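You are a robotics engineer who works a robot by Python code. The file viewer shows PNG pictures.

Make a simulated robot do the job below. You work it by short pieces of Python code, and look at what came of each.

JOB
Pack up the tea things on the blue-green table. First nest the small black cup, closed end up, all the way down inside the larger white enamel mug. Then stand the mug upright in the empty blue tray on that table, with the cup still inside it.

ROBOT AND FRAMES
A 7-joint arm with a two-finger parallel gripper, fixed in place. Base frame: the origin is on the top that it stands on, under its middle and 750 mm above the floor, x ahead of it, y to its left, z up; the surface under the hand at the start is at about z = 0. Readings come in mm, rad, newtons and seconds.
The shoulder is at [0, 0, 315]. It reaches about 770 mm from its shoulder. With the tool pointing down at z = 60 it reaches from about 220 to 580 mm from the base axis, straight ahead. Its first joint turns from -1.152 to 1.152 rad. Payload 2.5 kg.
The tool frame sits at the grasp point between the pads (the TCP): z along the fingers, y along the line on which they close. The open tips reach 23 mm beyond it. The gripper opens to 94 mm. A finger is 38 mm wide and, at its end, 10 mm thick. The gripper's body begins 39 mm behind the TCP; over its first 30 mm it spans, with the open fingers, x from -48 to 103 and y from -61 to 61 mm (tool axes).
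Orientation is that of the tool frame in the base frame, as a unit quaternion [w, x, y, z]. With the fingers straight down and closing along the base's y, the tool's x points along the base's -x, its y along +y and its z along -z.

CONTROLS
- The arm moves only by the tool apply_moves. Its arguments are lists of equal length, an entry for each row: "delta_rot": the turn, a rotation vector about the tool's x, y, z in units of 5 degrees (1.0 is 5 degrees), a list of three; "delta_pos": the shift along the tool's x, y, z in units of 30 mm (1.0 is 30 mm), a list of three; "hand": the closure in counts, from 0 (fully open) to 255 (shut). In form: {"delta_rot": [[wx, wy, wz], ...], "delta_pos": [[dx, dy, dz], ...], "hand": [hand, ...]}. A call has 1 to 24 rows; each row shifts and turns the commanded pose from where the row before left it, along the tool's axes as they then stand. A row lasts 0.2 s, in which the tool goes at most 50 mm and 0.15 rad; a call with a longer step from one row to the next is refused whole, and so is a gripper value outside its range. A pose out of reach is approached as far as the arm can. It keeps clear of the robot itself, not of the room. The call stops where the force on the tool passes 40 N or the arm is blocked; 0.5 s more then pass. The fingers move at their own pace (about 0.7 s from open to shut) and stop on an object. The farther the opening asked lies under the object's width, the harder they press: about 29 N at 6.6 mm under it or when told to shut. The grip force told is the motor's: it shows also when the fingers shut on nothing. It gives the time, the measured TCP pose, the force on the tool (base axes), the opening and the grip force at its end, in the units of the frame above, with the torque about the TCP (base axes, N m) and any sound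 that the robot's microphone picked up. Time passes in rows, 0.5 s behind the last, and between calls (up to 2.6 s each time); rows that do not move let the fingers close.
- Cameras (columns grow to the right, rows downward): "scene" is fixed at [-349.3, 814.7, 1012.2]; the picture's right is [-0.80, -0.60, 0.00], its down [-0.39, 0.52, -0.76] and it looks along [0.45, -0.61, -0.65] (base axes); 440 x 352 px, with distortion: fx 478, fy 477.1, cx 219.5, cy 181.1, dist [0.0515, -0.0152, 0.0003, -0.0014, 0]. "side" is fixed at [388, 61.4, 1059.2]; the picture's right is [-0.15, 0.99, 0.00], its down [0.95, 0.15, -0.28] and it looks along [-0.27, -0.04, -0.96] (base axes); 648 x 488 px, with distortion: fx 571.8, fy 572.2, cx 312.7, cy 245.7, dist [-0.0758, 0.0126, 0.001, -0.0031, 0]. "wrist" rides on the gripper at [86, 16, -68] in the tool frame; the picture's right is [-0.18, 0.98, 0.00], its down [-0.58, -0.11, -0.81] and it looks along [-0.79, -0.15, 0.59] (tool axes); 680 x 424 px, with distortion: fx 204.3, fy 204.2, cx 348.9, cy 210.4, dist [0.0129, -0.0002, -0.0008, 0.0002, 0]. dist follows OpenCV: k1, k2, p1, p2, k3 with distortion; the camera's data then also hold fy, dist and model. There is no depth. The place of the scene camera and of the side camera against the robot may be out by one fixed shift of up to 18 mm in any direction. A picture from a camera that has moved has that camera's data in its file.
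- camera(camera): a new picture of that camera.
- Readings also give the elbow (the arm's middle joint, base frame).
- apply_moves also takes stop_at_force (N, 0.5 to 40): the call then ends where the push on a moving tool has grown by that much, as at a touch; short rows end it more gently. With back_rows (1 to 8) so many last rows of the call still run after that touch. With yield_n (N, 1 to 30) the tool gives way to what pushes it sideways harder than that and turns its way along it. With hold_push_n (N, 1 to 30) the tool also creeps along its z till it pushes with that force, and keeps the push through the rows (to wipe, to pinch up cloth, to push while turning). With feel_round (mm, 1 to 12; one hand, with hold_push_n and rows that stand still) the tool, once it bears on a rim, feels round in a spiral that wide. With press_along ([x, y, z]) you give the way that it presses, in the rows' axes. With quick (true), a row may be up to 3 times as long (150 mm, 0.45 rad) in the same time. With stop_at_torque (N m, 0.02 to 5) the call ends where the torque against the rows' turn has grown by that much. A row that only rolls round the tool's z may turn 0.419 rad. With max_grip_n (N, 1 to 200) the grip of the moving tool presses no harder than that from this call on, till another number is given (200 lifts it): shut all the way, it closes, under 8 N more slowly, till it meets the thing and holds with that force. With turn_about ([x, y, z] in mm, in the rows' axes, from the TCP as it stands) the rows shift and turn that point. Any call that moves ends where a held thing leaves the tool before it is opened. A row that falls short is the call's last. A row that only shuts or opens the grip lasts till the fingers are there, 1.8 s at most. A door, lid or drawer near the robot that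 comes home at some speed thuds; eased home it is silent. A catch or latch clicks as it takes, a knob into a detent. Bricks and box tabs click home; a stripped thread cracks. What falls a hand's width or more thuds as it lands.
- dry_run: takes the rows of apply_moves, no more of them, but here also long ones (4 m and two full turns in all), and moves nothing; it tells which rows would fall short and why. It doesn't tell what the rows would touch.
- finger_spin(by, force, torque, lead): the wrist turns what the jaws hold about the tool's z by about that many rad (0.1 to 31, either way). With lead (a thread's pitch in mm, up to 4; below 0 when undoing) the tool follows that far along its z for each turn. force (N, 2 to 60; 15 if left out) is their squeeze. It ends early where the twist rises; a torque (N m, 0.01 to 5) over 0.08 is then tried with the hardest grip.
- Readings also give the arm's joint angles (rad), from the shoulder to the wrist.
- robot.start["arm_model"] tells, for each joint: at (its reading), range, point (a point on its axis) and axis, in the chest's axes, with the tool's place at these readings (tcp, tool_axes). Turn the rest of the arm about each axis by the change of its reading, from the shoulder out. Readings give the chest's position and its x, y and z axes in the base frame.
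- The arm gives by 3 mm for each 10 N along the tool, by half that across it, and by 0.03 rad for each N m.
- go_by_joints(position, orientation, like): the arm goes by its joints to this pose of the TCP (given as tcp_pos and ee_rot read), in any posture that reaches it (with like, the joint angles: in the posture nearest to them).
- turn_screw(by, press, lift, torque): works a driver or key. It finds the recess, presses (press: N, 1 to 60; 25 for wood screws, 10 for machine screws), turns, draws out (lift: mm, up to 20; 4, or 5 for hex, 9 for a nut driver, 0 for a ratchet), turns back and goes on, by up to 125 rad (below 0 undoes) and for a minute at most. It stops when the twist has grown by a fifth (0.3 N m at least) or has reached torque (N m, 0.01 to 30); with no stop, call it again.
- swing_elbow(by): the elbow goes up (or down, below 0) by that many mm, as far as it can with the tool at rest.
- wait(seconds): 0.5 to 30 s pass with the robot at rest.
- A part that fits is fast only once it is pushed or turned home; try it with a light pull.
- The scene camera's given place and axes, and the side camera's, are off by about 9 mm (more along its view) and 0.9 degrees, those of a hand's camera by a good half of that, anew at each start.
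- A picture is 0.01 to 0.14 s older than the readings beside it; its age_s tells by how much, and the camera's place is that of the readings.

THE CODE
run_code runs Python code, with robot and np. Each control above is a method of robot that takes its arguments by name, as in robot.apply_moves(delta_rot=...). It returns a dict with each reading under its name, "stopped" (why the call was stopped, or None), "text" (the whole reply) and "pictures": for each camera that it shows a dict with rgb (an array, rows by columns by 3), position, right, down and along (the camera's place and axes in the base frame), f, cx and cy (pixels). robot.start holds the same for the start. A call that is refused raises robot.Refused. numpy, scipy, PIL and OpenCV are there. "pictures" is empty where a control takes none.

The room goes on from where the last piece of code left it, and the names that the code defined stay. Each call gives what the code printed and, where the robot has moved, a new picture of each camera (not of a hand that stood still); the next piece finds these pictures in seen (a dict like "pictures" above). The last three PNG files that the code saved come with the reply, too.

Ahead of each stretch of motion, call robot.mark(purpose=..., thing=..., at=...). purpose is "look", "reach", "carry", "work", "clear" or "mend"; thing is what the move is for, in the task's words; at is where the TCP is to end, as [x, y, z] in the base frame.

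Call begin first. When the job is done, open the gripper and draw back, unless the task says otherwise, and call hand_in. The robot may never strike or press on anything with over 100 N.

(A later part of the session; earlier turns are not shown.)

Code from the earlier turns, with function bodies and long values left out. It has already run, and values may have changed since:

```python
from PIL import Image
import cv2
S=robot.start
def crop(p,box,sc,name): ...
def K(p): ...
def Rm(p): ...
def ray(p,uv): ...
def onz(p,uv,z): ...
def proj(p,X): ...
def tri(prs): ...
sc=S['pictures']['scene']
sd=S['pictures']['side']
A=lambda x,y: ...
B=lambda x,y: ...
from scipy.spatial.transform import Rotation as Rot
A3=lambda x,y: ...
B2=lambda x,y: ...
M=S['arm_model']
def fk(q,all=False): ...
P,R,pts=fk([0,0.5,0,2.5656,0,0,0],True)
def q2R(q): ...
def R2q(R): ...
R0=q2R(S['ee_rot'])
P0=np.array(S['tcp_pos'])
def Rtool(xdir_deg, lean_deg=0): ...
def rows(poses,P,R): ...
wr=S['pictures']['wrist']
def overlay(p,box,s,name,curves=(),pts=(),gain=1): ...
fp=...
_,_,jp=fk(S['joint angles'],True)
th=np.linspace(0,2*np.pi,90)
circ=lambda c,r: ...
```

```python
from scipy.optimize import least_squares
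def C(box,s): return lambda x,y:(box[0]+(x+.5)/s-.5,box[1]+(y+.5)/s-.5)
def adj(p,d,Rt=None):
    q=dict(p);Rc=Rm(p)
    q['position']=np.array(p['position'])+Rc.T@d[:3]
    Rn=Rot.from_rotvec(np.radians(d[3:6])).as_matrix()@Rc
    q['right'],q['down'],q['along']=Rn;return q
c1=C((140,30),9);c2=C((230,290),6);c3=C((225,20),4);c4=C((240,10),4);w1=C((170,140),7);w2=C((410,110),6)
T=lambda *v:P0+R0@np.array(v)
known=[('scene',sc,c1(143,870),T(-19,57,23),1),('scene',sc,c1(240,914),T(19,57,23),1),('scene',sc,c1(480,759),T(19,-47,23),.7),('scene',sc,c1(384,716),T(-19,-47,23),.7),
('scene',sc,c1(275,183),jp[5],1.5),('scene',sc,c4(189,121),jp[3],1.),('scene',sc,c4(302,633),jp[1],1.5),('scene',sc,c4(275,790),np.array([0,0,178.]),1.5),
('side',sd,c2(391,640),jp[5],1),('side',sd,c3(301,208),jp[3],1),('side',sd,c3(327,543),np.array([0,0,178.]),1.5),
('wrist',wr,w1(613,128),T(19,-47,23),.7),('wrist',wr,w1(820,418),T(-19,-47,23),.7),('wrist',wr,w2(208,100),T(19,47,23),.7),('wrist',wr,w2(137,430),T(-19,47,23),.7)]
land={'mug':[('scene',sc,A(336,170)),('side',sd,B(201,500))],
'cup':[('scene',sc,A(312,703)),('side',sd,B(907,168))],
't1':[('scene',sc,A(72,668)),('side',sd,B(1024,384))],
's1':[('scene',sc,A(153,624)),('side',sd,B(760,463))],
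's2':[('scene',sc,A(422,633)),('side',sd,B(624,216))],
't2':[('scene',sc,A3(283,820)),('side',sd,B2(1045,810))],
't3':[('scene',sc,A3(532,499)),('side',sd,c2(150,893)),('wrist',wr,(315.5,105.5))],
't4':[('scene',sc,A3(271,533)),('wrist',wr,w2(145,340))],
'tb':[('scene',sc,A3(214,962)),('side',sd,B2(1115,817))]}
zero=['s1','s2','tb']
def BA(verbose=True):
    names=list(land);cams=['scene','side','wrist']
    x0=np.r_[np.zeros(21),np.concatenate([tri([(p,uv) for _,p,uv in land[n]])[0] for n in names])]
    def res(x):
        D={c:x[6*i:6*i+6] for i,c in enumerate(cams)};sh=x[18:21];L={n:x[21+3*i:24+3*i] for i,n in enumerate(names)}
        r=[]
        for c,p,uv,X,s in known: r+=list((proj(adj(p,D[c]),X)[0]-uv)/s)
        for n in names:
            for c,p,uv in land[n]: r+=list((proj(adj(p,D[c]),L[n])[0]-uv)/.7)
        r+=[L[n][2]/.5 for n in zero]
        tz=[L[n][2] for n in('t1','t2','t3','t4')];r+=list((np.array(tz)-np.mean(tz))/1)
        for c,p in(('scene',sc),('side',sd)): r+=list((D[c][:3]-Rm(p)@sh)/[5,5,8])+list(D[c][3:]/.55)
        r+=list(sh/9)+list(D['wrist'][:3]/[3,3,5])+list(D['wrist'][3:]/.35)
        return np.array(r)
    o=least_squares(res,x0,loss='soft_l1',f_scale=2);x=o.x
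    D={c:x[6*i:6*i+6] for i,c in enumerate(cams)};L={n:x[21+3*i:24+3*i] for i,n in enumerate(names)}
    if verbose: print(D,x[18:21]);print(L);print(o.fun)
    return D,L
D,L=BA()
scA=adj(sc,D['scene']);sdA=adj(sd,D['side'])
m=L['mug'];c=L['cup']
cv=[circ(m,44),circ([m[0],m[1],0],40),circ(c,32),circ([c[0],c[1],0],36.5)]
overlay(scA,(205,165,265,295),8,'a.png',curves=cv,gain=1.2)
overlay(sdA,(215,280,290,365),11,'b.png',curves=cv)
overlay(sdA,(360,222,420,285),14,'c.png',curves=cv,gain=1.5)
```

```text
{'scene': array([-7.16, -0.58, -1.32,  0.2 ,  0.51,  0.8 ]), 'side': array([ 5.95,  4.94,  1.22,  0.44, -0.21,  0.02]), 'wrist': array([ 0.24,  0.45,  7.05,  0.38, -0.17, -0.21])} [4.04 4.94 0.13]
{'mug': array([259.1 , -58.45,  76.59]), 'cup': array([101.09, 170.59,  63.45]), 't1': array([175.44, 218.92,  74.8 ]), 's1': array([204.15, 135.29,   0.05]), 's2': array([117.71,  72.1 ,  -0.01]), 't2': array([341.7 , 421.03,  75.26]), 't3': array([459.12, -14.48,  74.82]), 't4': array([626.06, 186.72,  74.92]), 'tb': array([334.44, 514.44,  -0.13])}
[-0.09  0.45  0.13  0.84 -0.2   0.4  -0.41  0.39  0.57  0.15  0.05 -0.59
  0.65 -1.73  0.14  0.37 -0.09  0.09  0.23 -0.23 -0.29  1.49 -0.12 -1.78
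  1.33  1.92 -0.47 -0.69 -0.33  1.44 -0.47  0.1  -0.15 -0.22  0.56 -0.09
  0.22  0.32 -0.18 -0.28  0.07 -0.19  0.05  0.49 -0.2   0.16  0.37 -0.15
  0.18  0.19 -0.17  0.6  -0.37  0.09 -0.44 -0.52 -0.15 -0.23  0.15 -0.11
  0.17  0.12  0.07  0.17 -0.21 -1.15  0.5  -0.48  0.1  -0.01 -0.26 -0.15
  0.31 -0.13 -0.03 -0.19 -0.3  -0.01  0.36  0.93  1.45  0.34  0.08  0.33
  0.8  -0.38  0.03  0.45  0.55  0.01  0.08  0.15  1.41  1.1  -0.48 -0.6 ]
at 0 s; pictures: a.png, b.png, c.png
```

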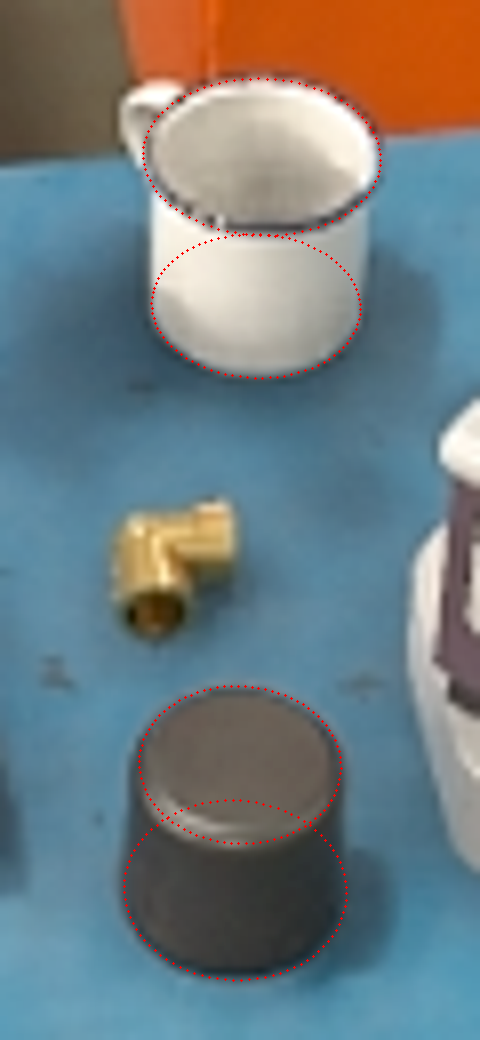

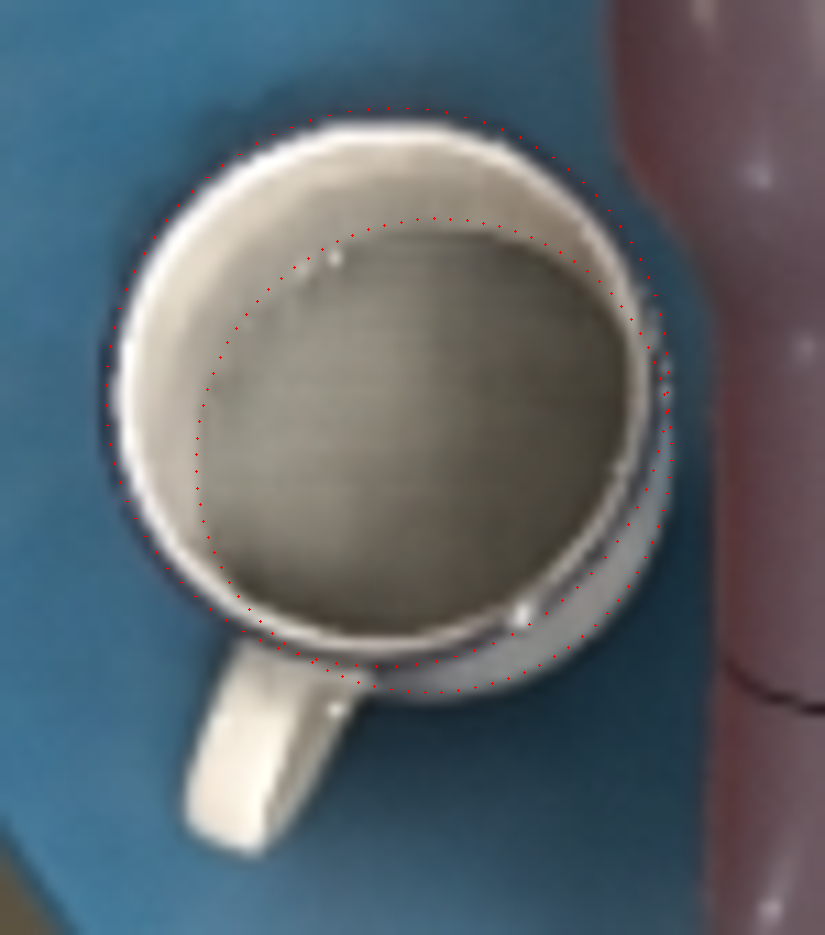

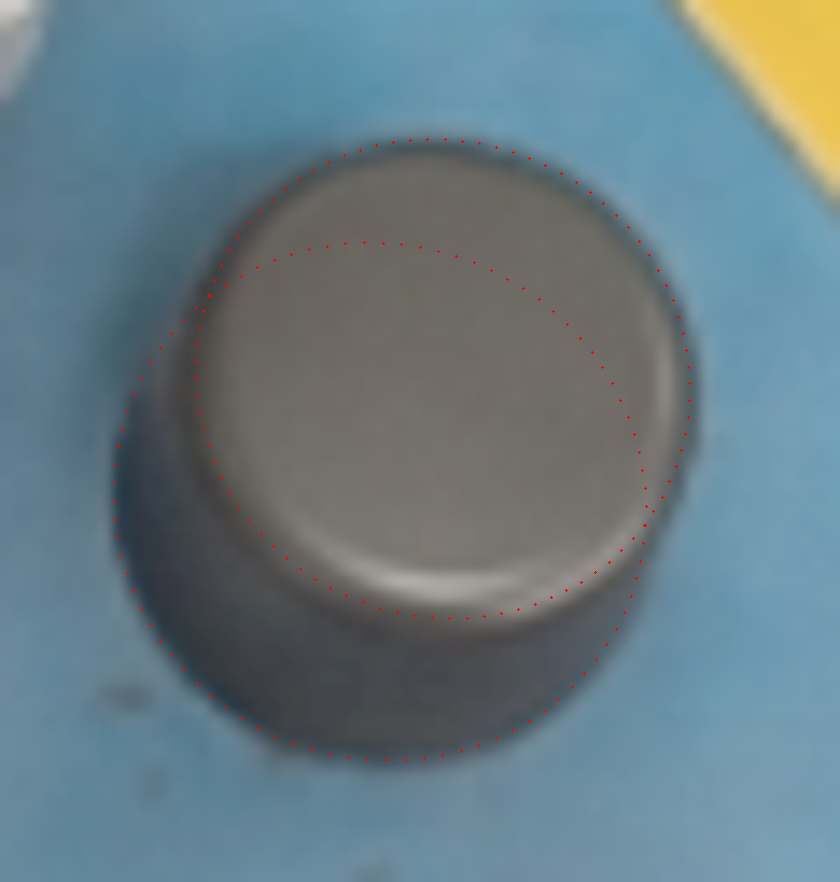

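```python
from scipy.special import comb
cur={'P':P0.copy(),'R':R0.copy(),'hand':0}
def bez(ctrl,n=400):
    ctrl=np.array(ctrl,float);k=len(ctrl)-1;t=np.linspace(0,1,n)[:,None]
    return sum(comb(k,i)*t**i*(1-t)**(k-i)*ctrl[i] for i in range(k+1))
def along(path,Ra,Rb,n,r0=0.,r1=1.):
    s=np.r_[0,np.cumsum(np.linalg.norm(np.diff(path,axis=0),axis=1))];s/=s[-1]
    rv=Rot.from_matrix(Ra.T@Rb).as_rotvec();out=[]
    for i in range(1,n+1):
        u=.5-.5*np.cos(np.pi*i/n);w=np.clip((u-r0)/(r1-r0),0,1)
        out.append((np.array([np.interp(u,s,path[:,j]) for j in range(3)]),Ra@Rot.from_rotvec(rv*w).as_matrix()))
    return out
def upd(r):
    cur['P']=np.array(r['tcp_pos'],float);cur['R']=q2R(r['ee_rot']);cur['r']=r;print(r['text'])
def go(ps,hand=None,dry=False,**kw):
    dr,dp=rows(ps,cur['P'],cur['R'])
    if hand is None: hand=cur['hand']
    h=[int(hand)]*len(ps) if np.isscalar(hand) else [int(round(x)) for x in hand]
    t=robot.dry_run(delta_rot=dr,delta_pos=dp,hand=h)['text']
    print(t,'max step',max(np.linalg.norm(d)*30 for d in dp))
    if dry or 'every row' not in t: return None
    r=robot.apply_moves(delta_rot=dr,delta_pos=dp,hand=h,**kw);cur['hand']=h[-1];upd(r);return r
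Rg=Rtool(205,-8);print(Rg)
cup=np.array([101.3,170.5,63.])
tipc=np.array([cup[0],cup[1],50.])
Pg=tipc-Rg[:,2]*23
Ppre=Pg-Rg[:,2]*48
path=bez([P0,[250,130,300],Ppre-Rg[:,2]*110+[15,8,0],Ppre])
ps=along(path,P0*0+R0 if False else R0,Rg,14,0,.85)
robot.mark(purpose='reach',thing='small black cup',at=Pg.tolist())
r=go(ps,0)
```

```text
[[-0.9  -0.42 -0.13]
 [-0.42  0.91 -0.06]
 [ 0.14  0.   -0.99]]
every row is in reach max step 43.64061227564725
time: 3.2
tcp_pos: [109.2, 172.5, 120.9]
ee_rot: [-0.068, -0.215, 0.974, -0.016]
wrist_force: [0.4, 0.1, 0.2]
torque: [-0.03, -0.01, 0.0]
width: 94.0
gripper_force: 0.1
joint angles: [-0.696, 0.421, 0.267, 2.552, -0.134, 0.309, 0.644]
elbow: [108.0, 102.6, 578.6]
joints allow a turn about the tool's z of: [2.793, -4.712]
chest position: [-0.6, 0.1, 315.1]
chest axes: [[1.0, 0.0, 0.0], [0.0, 1.0, 0.0], [0.0, 0.0, 1.0]]
at 3 s; pictures: scene, wrist, side
```

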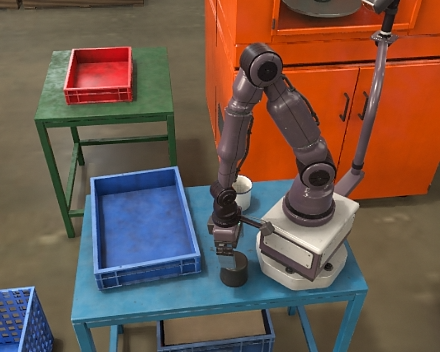

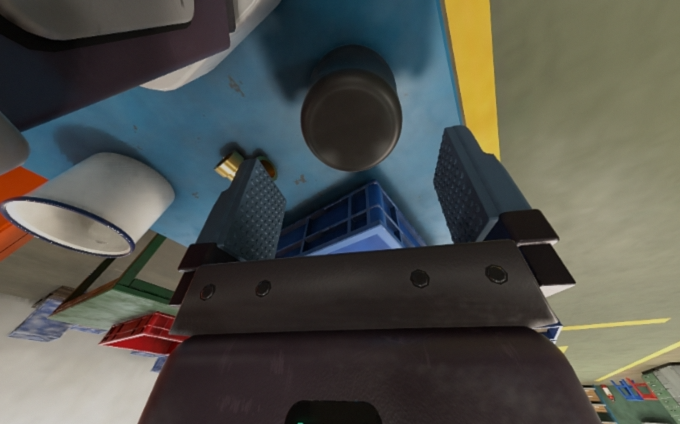

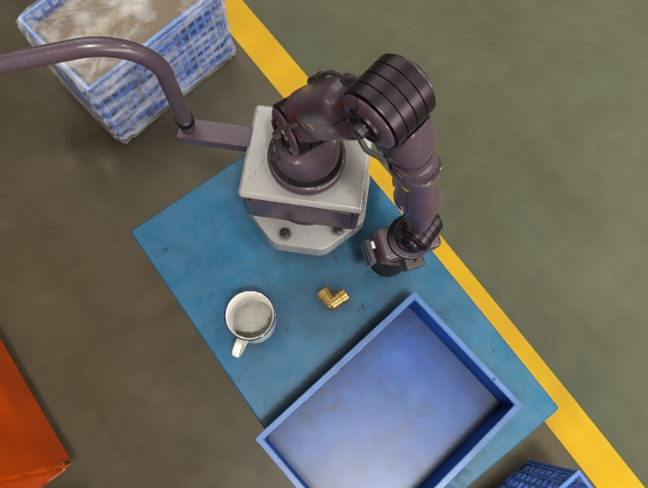

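```python
V1=dict(seen);P1=cur['P'].copy();R1=cur['R'].copy();print(Ppre)
w=adj(V1['wrist'],D['wrist'])
cv=[circ(m,44),circ([m[0],m[1],0],40),circ([c[0],c[1],63],29),circ([c[0],c[1],58],34),circ([c[0],c[1],0],36.5)]
lp=[L[k] for k in('s1','s2','t1')]
overlay(w,(210,30,430,240),5,'a.png',curves=cv,pts=lp,gain=1.7)
overlay(w,(0,130,200,270),5,'b.png',curves=cv,gain=1.3)
T1=lambda *v:P1+R1@np.array(v)
fp1=[T1(x,y,23) for x in(-19,19) for y in (-57,-47,47,57)]
overlay(adj(V1['scene'],D['scene']),(195,180,290,295),9,'c.png',pts=fp1,gain=1.3)
```

```text
[110.26 174.68 120.31]
at 3 s; pictures: a.png, b.png, c.png
```

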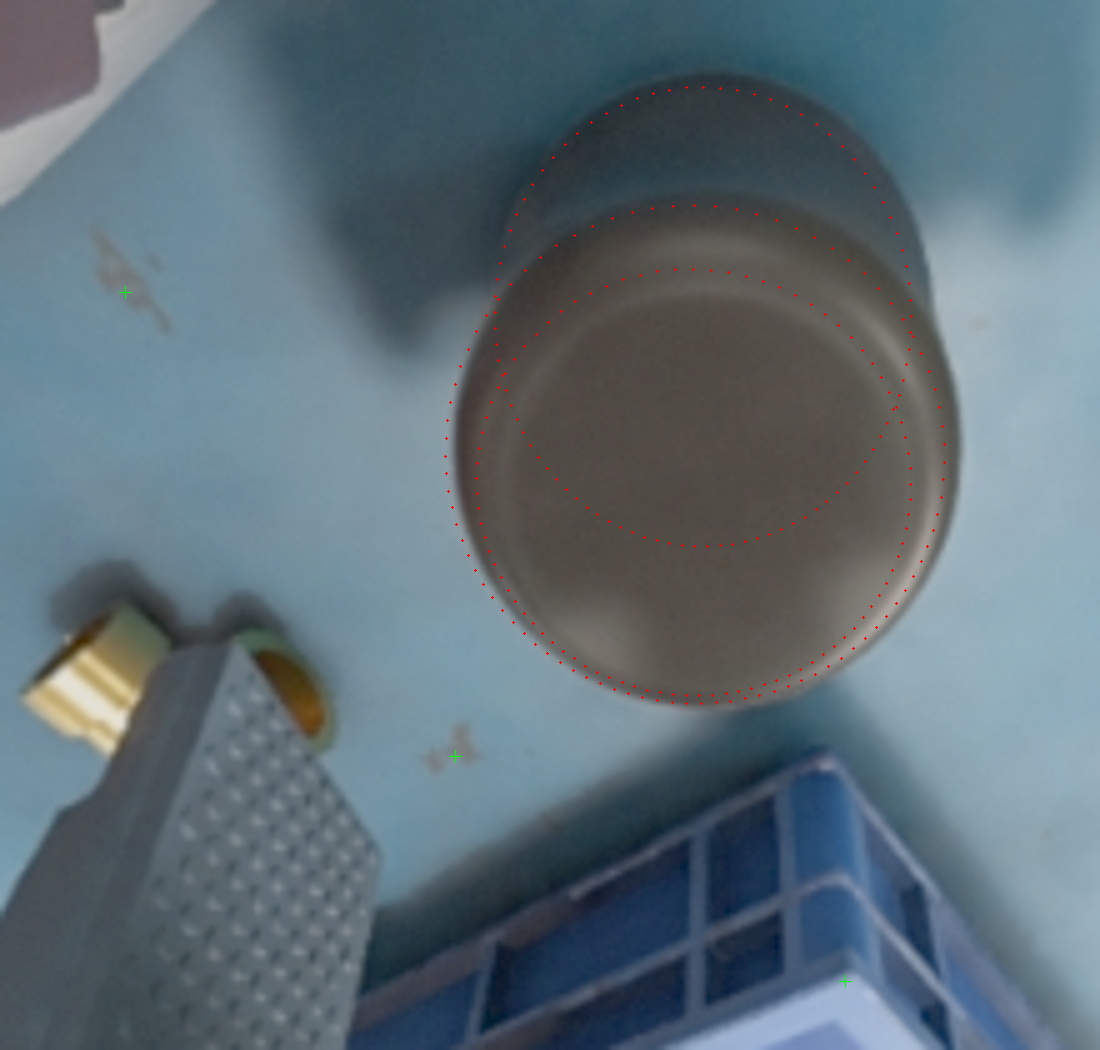

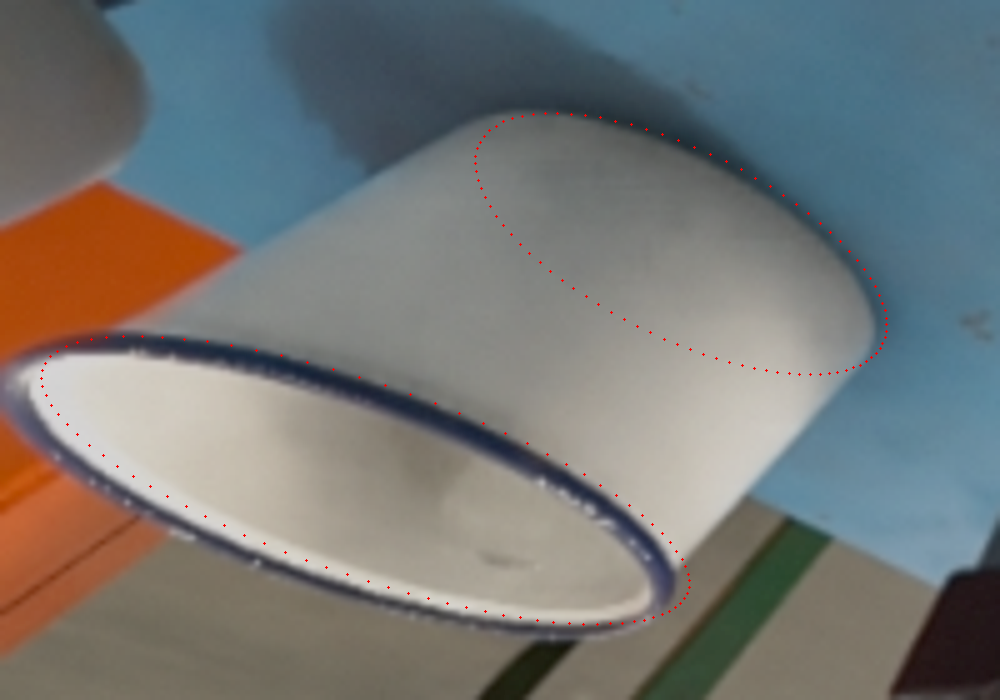

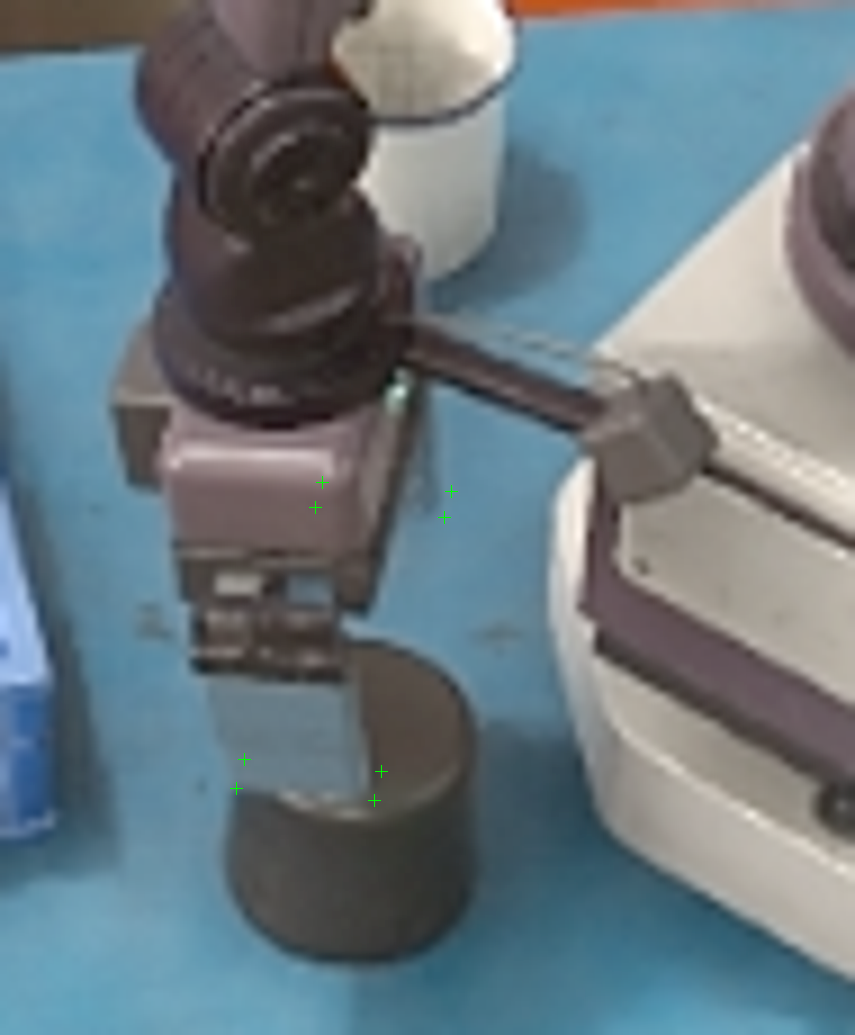

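```python
print(fk(cur['r']['joint angles'])[0],R1.T@(V1['wrist']['position']-P1),R0.T@(wr['position']-P0))
a1=C((210,30),5);b1=C((0,130),5);cc1=C((195,180),9);W1=V1['wrist']
land['s1'].append(('wrist',W1,a1(455,752)));land['s2'].append(('wrist',W1,a1(122,278)));land['t1'].append(('wrist',W1,a1(850,972)))
land['cup'].append(('wrist',W1,a1(705,470)))
known+= [('scene',V1['scene'],cc1(362,801),T1(19,57,23),1),('scene',V1['scene'],cc1(436,514),T1(19,-47,23),1),('side',sd,(305.8,159.3),np.array([0,0,178.]),3)][:2]
land['cup'].pop()
# circles: name -> (object, list of (cam,pic,uv))
sa=C((205,165),8);sb=C((215,280),11);scc=C((360,222),14)
circs={
'cupbot':('cup',0.,36.5,[('wrist',W1,a1(*q)) for q in[(503,230),(545,152),(620,93),(715,72),(810,95),(885,165),(925,260)]]+[('side',sd,scc(*q)) for q in[(113,490),(160,645),(270,742),(390,768),(530,728)]]+[('scene',sc,sa(*q)) for q in[(122,885),(160,955),(235,978),(310,955)]]),
'cupsh':('cup',58.,34,[('wrist',W1,a1(*q)) for q in[(475,345),(455,440),(478,550),(540,640),(620,690),(705,707),(800,687),(880,632),(940,545),(962,445),(945,345)]]+[('side',sd,scc(*q)) for q in[(260,210),(430,138),(600,198),(698,380),(670,520)]]+[('scene',sc,sa(*q)) for q in[(133,765),(345,765)]]),
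'rim':('mug',77.,43.5,[('wrist',W1,b1(*q)) for q in[(14,385),(60,348),(140,343),(300,372),(450,425),(580,495),(655,560),(660,598),(570,634),(400,610),(250,560),(120,490),(45,432)]]+[('side',sd,sb(*q)) for q in[(107,395),(185,200),(385,113),(580,190),(660,390),(575,585),(385,663),(190,585)]]+[('scene',sc,sa(*q)) for q in[(148,155),(262,79),(378,155),(262,231)]]),
}
def BA2(verbose=True):
    names=list(land);cams=['scene','side','wrist'];cn=list(circs)
    x0=np.r_[D['scene'],D['side'],D['wrist'],np.zeros(3),np.concatenate([L[n] if n in L else tri([(adj(p,D[c]),uv) for c,p,uv in land[n]])[0] for n in names]),np.concatenate([circs[k][1:3] for k in cn])]
    n0=21+3*len(names);tt=np.linspace(0,2*np.pi,361)
    def un(x): return {c:x[6*i:6*i+6] for i,c in enumerate(cams)},{n:x[21+3*i:24+3*i] for i,n in enumerate(names)},{k:x[n0+2*i:n0+2*i+2] for i,k in enumerate(cn)}
    def res(x):
        D,L,CC=un(x);sh=x[18:21];r=[];cache={}
        def cam(c,p):
            if id(p) not in cache: cache[id(p)]=adj(p,D[c])
            return cache[id(p)]
        for c,p,uv,X,s in known: r+=list((proj(cam(c,p),X)[0]-uv)/s)
        for n in names:
            for c,p,uv in land[n]: r+=list((proj(cam(c,p),L[n])[0]-uv)/(.7 if c!='wrist' else 1.))
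        for k in cn:
            o=L[circs[k][0]];z,rad=CC[k];X=np.c_[o[0]+rad*np.cos(tt),o[1]+rad*np.sin(tt),tt*0+z];pc={}
            for c,p,uv in circs[k][3]:
                if id(p) not in pc: pc[id(p)]=proj(cam(c,p),X)
                U=pc[id(p)];i=min(np.argmin(np.linalg.norm(U-uv,axis=1)),359);t=U[i+1]-U[i];t/=np.linalg.norm(t);e=uv-U[i]
                r.append((t[0]*e[1]-t[1]*e[0])/.7)
        r+=[L[n][2]/.5 for n in zero]+[(CC['cupbot'][0]-1)/.5]
        tz=[L[n][2] for n in('t1','t2','t3','t4')];r+=list((np.array(tz)-np.mean(tz))/1)
        for c,p in(('scene',sc),('side',sd)): r+=list((D[c][:3]-Rm(p)@sh)/[5,5,8])+list(D[c][3:]/.55)
        r+=list(sh/9)+list(D['wrist'][:3]/[3,3,5])+list(D['wrist'][3:]/.35)
        return np.array(r)
    o=least_squares(res,x0,loss='soft_l1',f_scale=2,max_nfev=30);out=un(o.x)
    if verbose:
        for q in out: print(q)
        print(o.fun)
    return out
D,L,CC=BA2()
```

```text
[108.83 173.17 120.24] [ 85.89  17.66 -69.14] [ 86.1  14.4 -67.6]
{'scene': array([-7.6 , -0.7 , -5.04,  0.24,  0.46,  0.95]), 'side': array([ 5.13,  7.33,  0.5 ,  0.19, -0.3 ,  0.07]), 'wrist': array([-0.47,  1.32,  7.36, -0.08, -0.45, -0.26])}
{'mug': array([257.43, -58.1 ,  76.6 ]), 'cup': array([ 98.85, 171.86,  64.02]), 't1': array([173.04, 219.46,  73.87]), 's1': array([201.62, 135.84,   0.04]), 's2': array([114.95,  72.39,   0.  ]), 't2': array([339.57, 422.31,  74.43]), 't3': array([457.4 , -13.5 ,  74.04]), 't4': array([624.08, 188.57,  74.12]), 'tb': array([331.83, 515.78,  -0.15])}
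{'cupbot': array([ 1.25, 37.57]), 'cupsh': array([59.94, 33.98]), 'rim': array([78.05, 43.05])}
[-0.07  0.1   0.12  0.5  -0.27  0.07 -0.43  0.03  0.72  0.1  -0.07 -0.2
  0.27 -1.75 -0.3   0.25 -0.29  0.01  0.4   0.11 -0.52  2.28 -0.13 -1.86
  1.06  2.49 -0.17 -0.86 -0.25  1.68  0.73 -0.67  0.41 -0.16 -0.45  0.08
 -0.36 -0.03  0.37 -0.04  0.71  0.46  0.07 -0.   -0.24 -0.15  0.18  0.29
  0.23  0.47 -0.34  0.12  0.17  0.15  0.62 -0.06 -0.07  0.07  0.15  0.12
 -0.03  0.63 -0.32  0.17 -0.38 -0.31  0.07 -0.05 -0.19 -0.14  0.17  0.27
  0.04  0.3  -0.09 -1.42  0.68 -0.49  1.18  0.79 -0.22 -0.81 -0.   -0.01
  0.43 -0.3  -0.22  0.06 -0.16 -0.48 -0.51 -0.41 -0.56 -0.6  -0.02 -0.42
 -0.88  0.01  0.62  1.05  0.33 -0.68 -0.6   0.19  1.36 -0.66 -0.25 -0.43
 -0.52 -0.08 -0.16  0.15  0.   -0.2   0.39  0.55  0.33 -0.23  0.09 -1.19
  0.81  1.34  1.17 -0.52 -1.03  0.25  0.31  0.06 -0.04  0.1   0.59  0.36
 -0.08 -0.38 -0.34  0.04  0.16  0.07  0.01 -0.31  0.49 -0.25  0.32 -0.08
  0.01 -0.09 -0.2  -0.47  0.44  0.83  1.72  0.15  0.39  0.33  0.34 -0.55
  0.14  0.56  0.58  0.07 -0.16  0.44  1.47 -0.23 -1.3  -0.75]
at 3 s; pictures: none, as the robot has not moved
```

```python
Rct=Rot.from_matrix([Rm(wr)@R0,Rm(W1)@R1]).mean().as_matrix();pct=np.array([86.,16,-68])
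def best(r,wp):
    Pf,Rf=fk(r['joint angles']);Rr=q2R(r['ee_rot'])
    R=Rot.from_matrix([Rf,Rr,Rm(wp).T@Rct]).mean().as_matrix()
    Pc=wp['position']-R@pct
    P=.45*np.array(r['tcp_pos'])+.35*Pf+.2*Pc
    q=dict(wp);q['position']=P+R@pct;q['right'],q['down'],q['along']=Rct@R.T
    return P,R,q
P0b,R0b,wr_b=best(S,wr);P1b,R1b,W1b=best(cur['r'],W1);print(P0b,P1b)
def swap(p): return wr_b if p is wr else W1b if p is W1 else p
known=[(c_,swap(p),uv,(P0b+R0b@(R0.T@(X-P0))) if c_=='wrist' else X,s) for c_,p,uv,X,s in known]
for k in land: land[k]=[(c_,swap(p),uv) for c_,p,uv in land[k]]
for k in circs: circs[k]=circs[k][:3]+([(c_,swap(p),uv) for c_,p,uv in circs[k][3]],)
D,L,CC=BA2(False);print(D,L,CC)
```

```text
[386.63  51.92 333.5 ] [108.97 173.05 120.88]
{'scene': array([-7.32,  0.37, -2.11,  0.16,  0.45,  1.06]), 'side': array([ 7.32,  6.8 ,  1.16,  0.24, -0.05,  0.1 ]), 'wrist': array([-1.9 ,  1.17,  7.68, -0.03, -0.43, -0.17])} {'mug': array([258.07, -60.07,  76.22]), 'cup': array([ 99.58, 169.31,  63.34]), 't1': array([173.51, 217.05,  72.98]), 's1': array([202.03, 133.52,  -0.01]), 's2': array([115.6 ,  70.22,  -0.03]), 't2': array([339.51, 420.21,  73.58]), 't3': array([458.04, -14.96,  73.23]), 't4': array([624.  , 187.69,  73.42]), 'tb': array([331.71, 513.05,  -0.19])} {'cupbot': array([ 1.16, 37.49]), 'cupsh': array([58.97, 33.92]), 'rim': array([77.39, 43.04])}
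at 3 s; pictures: none, as the robot has not moved
```

```python
cur['P'],cur['R']=P1b,R1b
cup=np.array([99.4,170.,63.5])
Pg=np.array([cup[0],cup[1],52.3])-Rg[:,2]*23
robot.mark(purpose='reach',thing='small black cup',at=Pg.tolist())
ps=along(bez([cur['P'],Pg]),cur['R'],Rg,6)
r=go(ps,0,max_grip_n=18)
print(Pg,fk(r['joint angles'])[0],r['pictures'].keys())
```

```text
every row is in reach max step 11.57984622589777
time: 4.7
tcp_pos: [103.1, 173.2, 75.7]
ee_rot: [-0.068, -0.215, 0.974, -0.016]
wrist_force: [-0.8, 0.1, 0.5]
torque: [0.01, 0.0, 0.02]
width: 94.0
gripper_force: 0.1
joint angles: [-0.813, 0.621, 0.154, 2.531, -0.183, 0.122, 0.695]
elbow: [131.5, 144.6, 543.1]
joints allow a turn about the tool's z of: [3.491, -0.175]
chest position: [-0.6, 0.1, 315.1]
chest axes: [[1.0, 0.0, 0.0], [0.0, 1.0, 0.0], [0.0, 0.0, 1.0]]
[102.3  171.35  75.08] [104.02 171.94  74.96] dict_keys([])
at 5 s; pictures: scene, wrist, side
```

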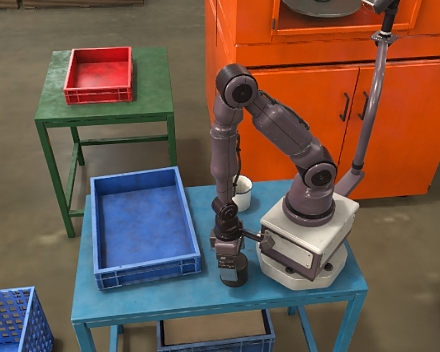

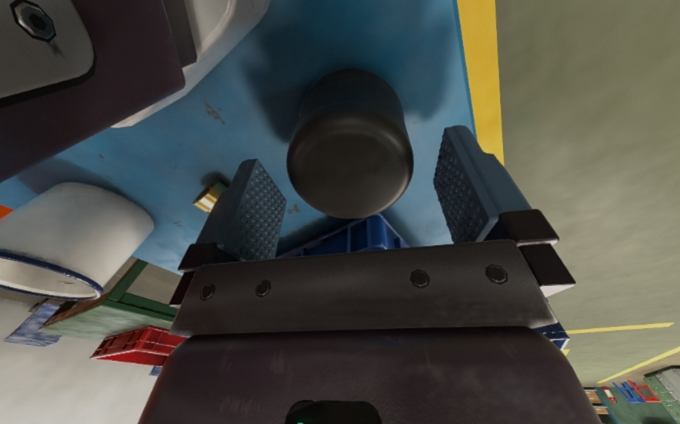

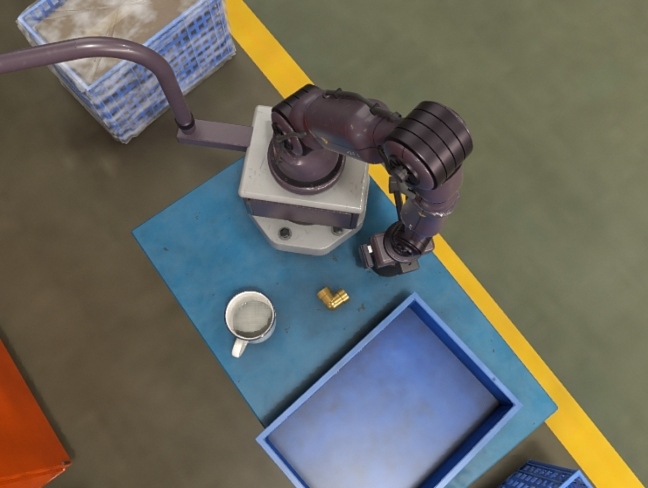

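```python
V2=dict(seen);P2b,R2b,W2b=best(cur['r'],V2['wrist']);print(P2b,V2['wrist']['position']-R2b@pct)
cmd={'P':Ppre+Pg-P1b,'R':Rg@R1b.T@Rg}
w=adj(W2b,D['wrist']);c=L['cup'];m=L['mug']
cv=[circ([m[0],m[1],77.4],43),circ([c[0],c[1],59],34),circ([c[0],c[1],1],37.5)]
T2=lambda *v:P2b+R2b@np.array(v)
fp2=[T2(x,y,23) for x in(-19,19) for y in (-57,-47,47,57)]
overlay(w,(190,55,470,245),4,'a.png',curves=cv,pts=[L[k] for k in('s1','s2','t1')]+fp2,gain=1.7)
overlay(adj(V2['scene'],D['scene']),(195,200,290,295),9,'c.png',pts=fp2,gain=1.3)
overlay(w,(0,170,200,310),5,'b.png',curves=cv,gain=1.3)
```

```text
[103.65 172.57  75.34] [104.26 172.24  75.21]
at 5 s; pictures: a.png, c.png, b.png
```

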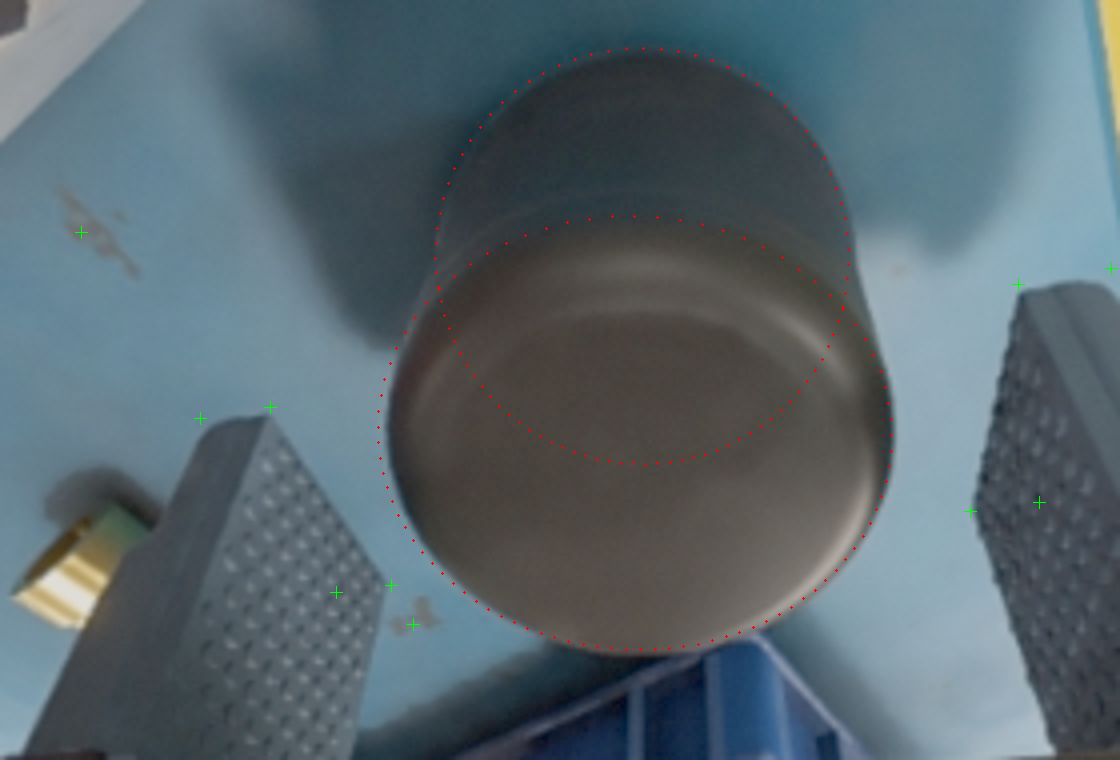

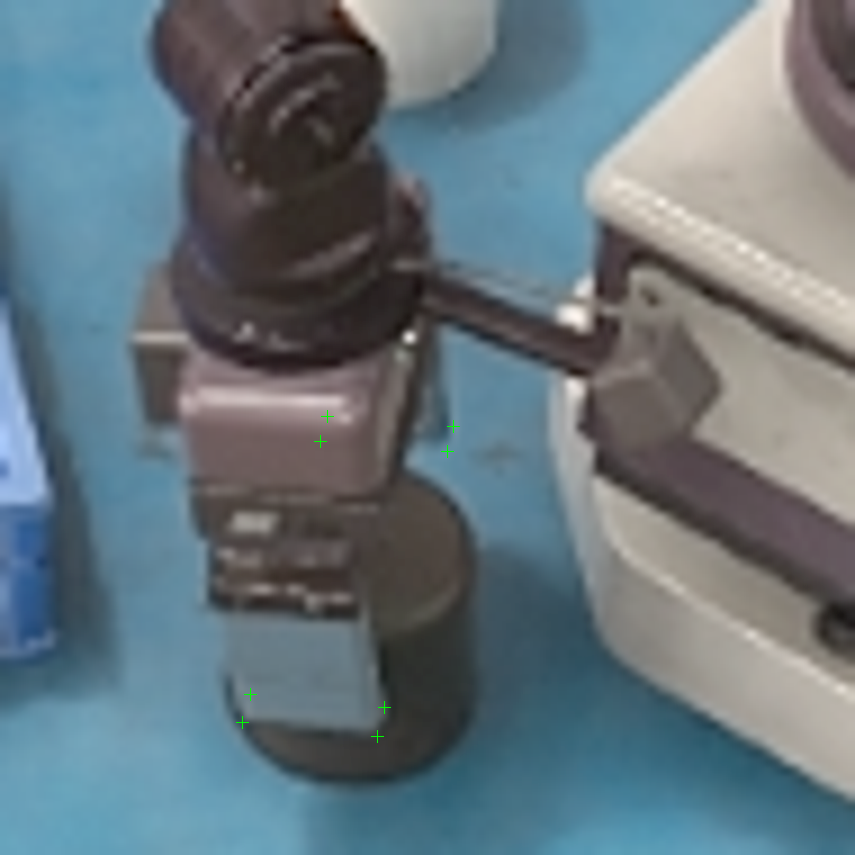

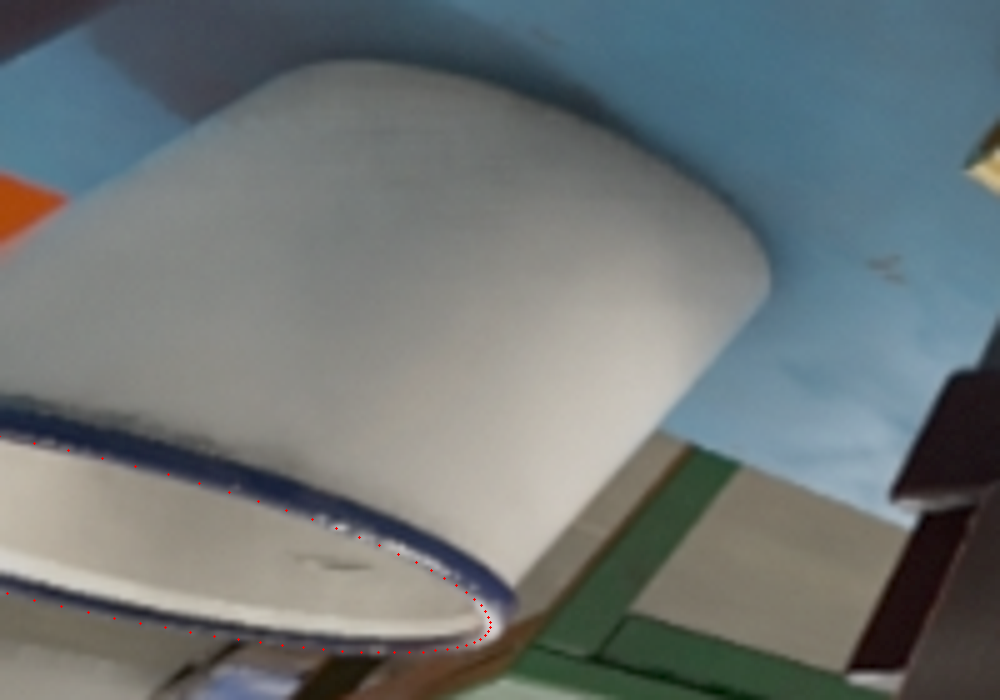

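```python
def go(ps,hand=None,dry=False,**kw):
    dr,dp=rows(ps,cmd['P'],cmd['R'])
    if hand is None: hand=cur['hand']
    h=[int(hand)]*len(ps) if np.isscalar(hand) else [int(round(x)) for x in hand]
    t=robot.dry_run(delta_rot=dr,delta_pos=dp,hand=h)['text']
    print(t,'max step',max(np.linalg.norm(d)*30 for d in dp))
    if dry or 'every row' not in t: return None
    r=robot.apply_moves(delta_rot=dr,delta_pos=dp,hand=h,**kw);cur['hand']=h[-1];upd(r)
    if r['stopped']: cmd['P'],cmd['R']=cur['P'].copy(),cur['R'].copy()
    else: cmd['P'],cmd['R']=np.array(ps[-1][0],float),ps[-1][1]
    print('cmd',cmd['P'],'fk',fk(r['joint angles'])[0]);return r
r=go([(cmd['P'],cmd['R'])],255,max_grip_n=18)
```

```text
every row is in reach max step 0.0
time: 5.9
tcp_pos: [102.6, 172.9, 75.6]
ee_rot: [-0.068, -0.215, 0.974, -0.016]
wrist_force: [-0.6, -0.9, 0.0]
mean force: [0.07, 0.14, 0.07]
torque: [-0.02, 0.03, 0.02]
width: 72.9
gripper_force: 17.0
joint angles: [-0.815, 0.621, 0.154, 2.534, -0.183, 0.119, 0.695]
elbow: [131.5, 144.6, 543.1]
joints allow a turn about the tool's z of: [3.491, -0.175]
chest position: [-0.6, 0.1, 315.1]
chest axes: [[1.0, 0.0, 0.0], [0.0, 1.0, 0.0], [0.0, 0.0, 1.0]]
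cmd [103.58 172.98  74.5 ] fk [103.06 171.47  74.9 ]
at 6 s; pictures: scene, wrist, side
```

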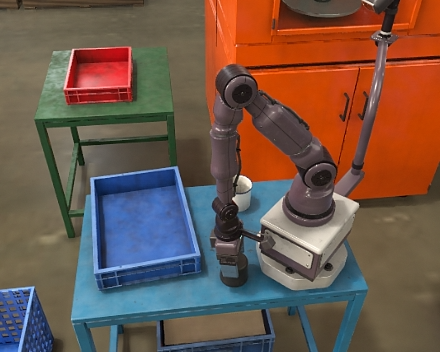

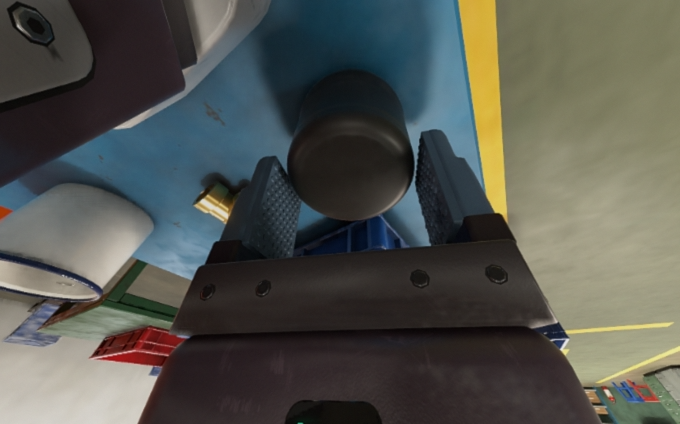

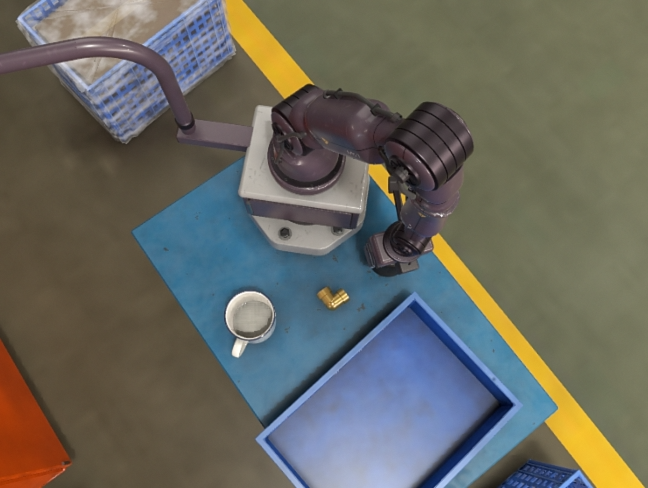

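```python
V3=dict(seen);r3=cur['r'];P3b,R3b,W3b=best(cur['r'],V3['wrist']);print(P3b)
w=adj(W3b,D['wrist'])
T3=lambda *v:P3b+R3b@np.array(v)
fp3=[T3(x,y,23) for x in(-19,0,19) for y in (-36.45,36.45)]
overlay(w,(240,115,460,245),5,'a.png',pts=fp3,gain=1.7)
overlay(adj(V3['scene'],D['scene']),(205,225,270,295),13,'c.png',pts=fp3,gain=1.3)
```

```text
[102.99 172.2   75.26]
at 6 s; pictures: a.png, c.png
```

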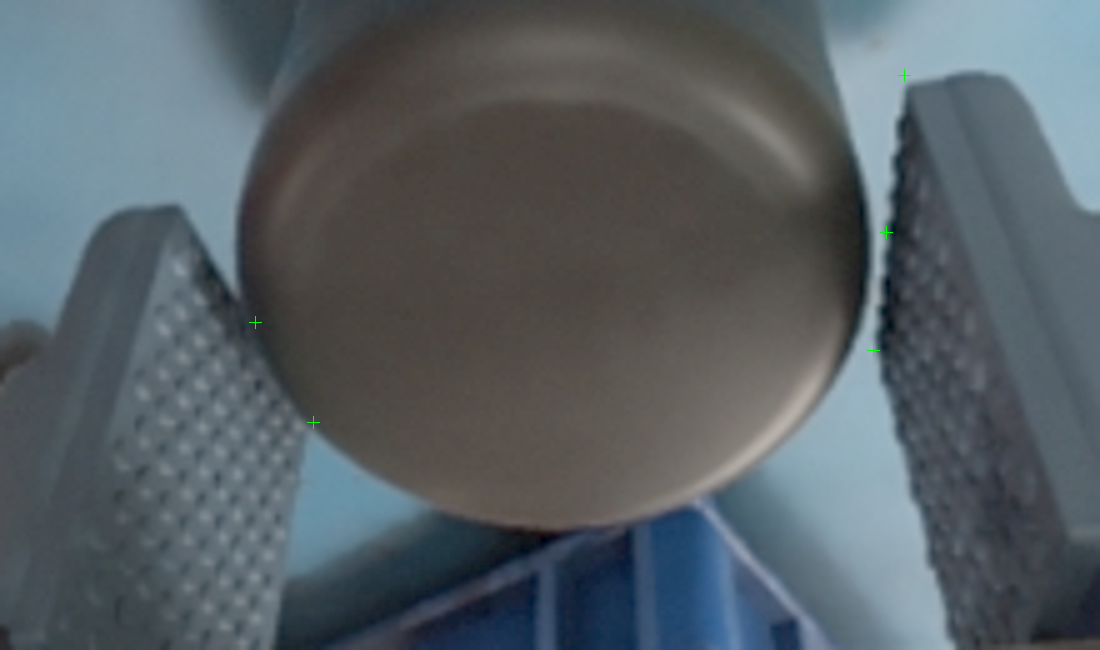

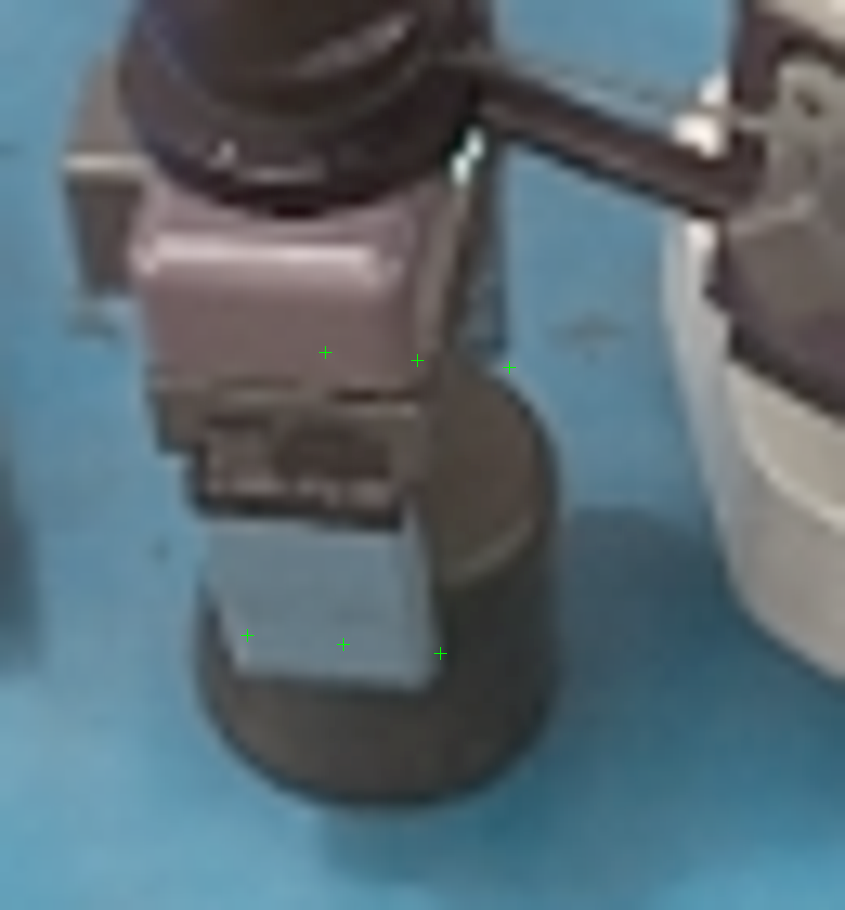

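```python
Rm_=Rtool(168,-8)
mug=np.array([258.,-59.3])
Ph=np.array([mug[0],mug[1],80+52.5+12])-Rm_[:,2]*23
path=bez([cmd['P'],[112,177,185],[225,150,200],[262,-60,225],Ph])
ps=along(path,cmd['R'],Rm_,20,.12,.9)
for p,_ in ps: print(p,np.hypot(p[0],p[1]).round())
robot.mark(purpose='carry',thing='small black cup',at=[261,-60,108])
r=go(ps,255)
```

```text
[103.77 173.06  76.77] 202.0
[104.56 173.23  83.5 ] 202.0
[106.56 173.26  94.42] 203.0
[110.82 172.6  108.95] 205.0
[118.54 170.19 125.95] 207.0
[130.43 164.51 143.59] 210.0
[145.94 154.25 159.84] 212.0
[163.38 139.08 173.35] 215.0
[180.99 119.7  183.79] 217.0
[197.57  97.26 191.41] 220.0
[212.46  73.01 196.54] 225.0
[225.35  48.08 199.49] 230.0
[236.14  23.56 200.41] 237.0
[244.86   0.43 199.4 ] 245.0
[251.59 -20.37 196.44] 252.0
[256.44 -37.86 191.44] 259.0
[259.5  -50.84 184.33] 264.0
[260.88 -57.92 176.  ] 267.0
[261.14 -59.84 169.55] 268.0
[261.13 -59.97 167.28] 268.0
every row is in reach max step 28.922213964092602
time: 10.2
tcp_pos: [261.8, -59.8, 169.2]
ee_rot: [-0.07, 0.103, 0.992, 0.008]
wrist_force: [-0.7, 0.7, -0.3]
torque: [-0.01, 0.02, 0.02]
width: 72.9
gripper_force: 16.8
joint angles: [0.159, 0.342, -0.075, 2.306, 0.04, 0.635, -0.061]
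elbow: [123.5, -21.5, 588.3]
joints allow a turn about the tool's z of: [4.014, -3.491]
chest position: [-0.6, 0.1, 315.1]
chest axes: [[1.0, 0.0, 0.0], [0.0, 1.0, 0.0], [0.0, 0.0, 1.0]]
cmd [261.13 -59.97 167.28] fk [261.77 -60.85 168.08]
at 10 s; pictures: scene, wrist, side
```

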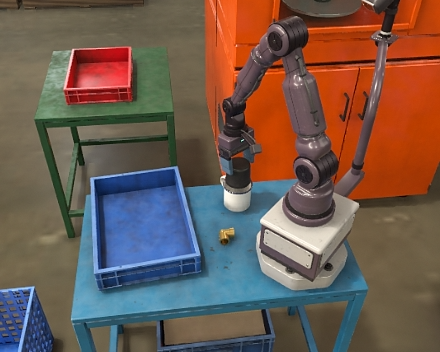

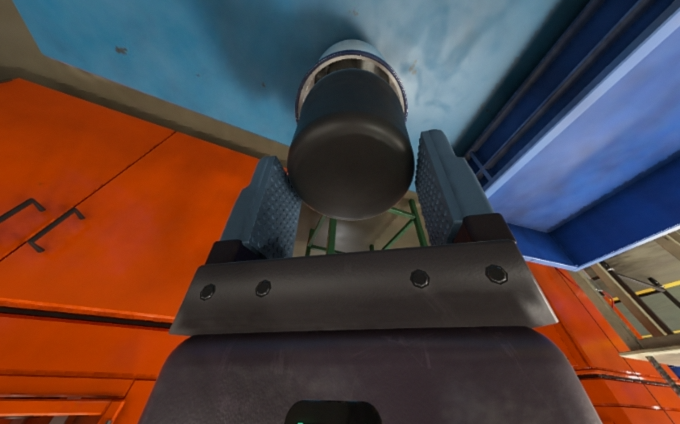

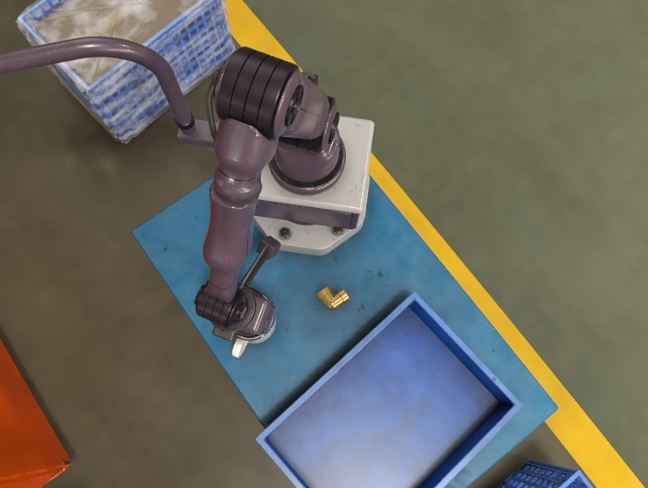

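```python
V4=dict(seen);r4=cur['r'];P4b,R4b,W4b=best(cur['r'],V4['wrist']);print(P4b,V4['wrist']['position']-R4b@pct)
w=adj(W4b,D['wrist'])
cb=P4b+R4b@(R2b.T@(np.array([99.4,169.8,1])-P2b));print(cb)
cv=[circ([m[0],m[1],77.4],43),circ([m[0],m[1],2],40),circ(cb,37.5)]
overlay(w,(280,30,425,140),8,'a.png',curves=cv,gain=1.6)
overlay(w,(280,30,425,140),8,'b.png',gain=1.6)
overlay(adj(V4['scene'],D['scene']),(208,140,268,218),12,'c.png',curves=cv,gain=1.3)
```

```text
[261.88 -60.36 168.67] [262.26 -60.76 168.52]
[256.86 -59.74  94.33]
at 10 s; pictures: a.png, b.png, c.png
```

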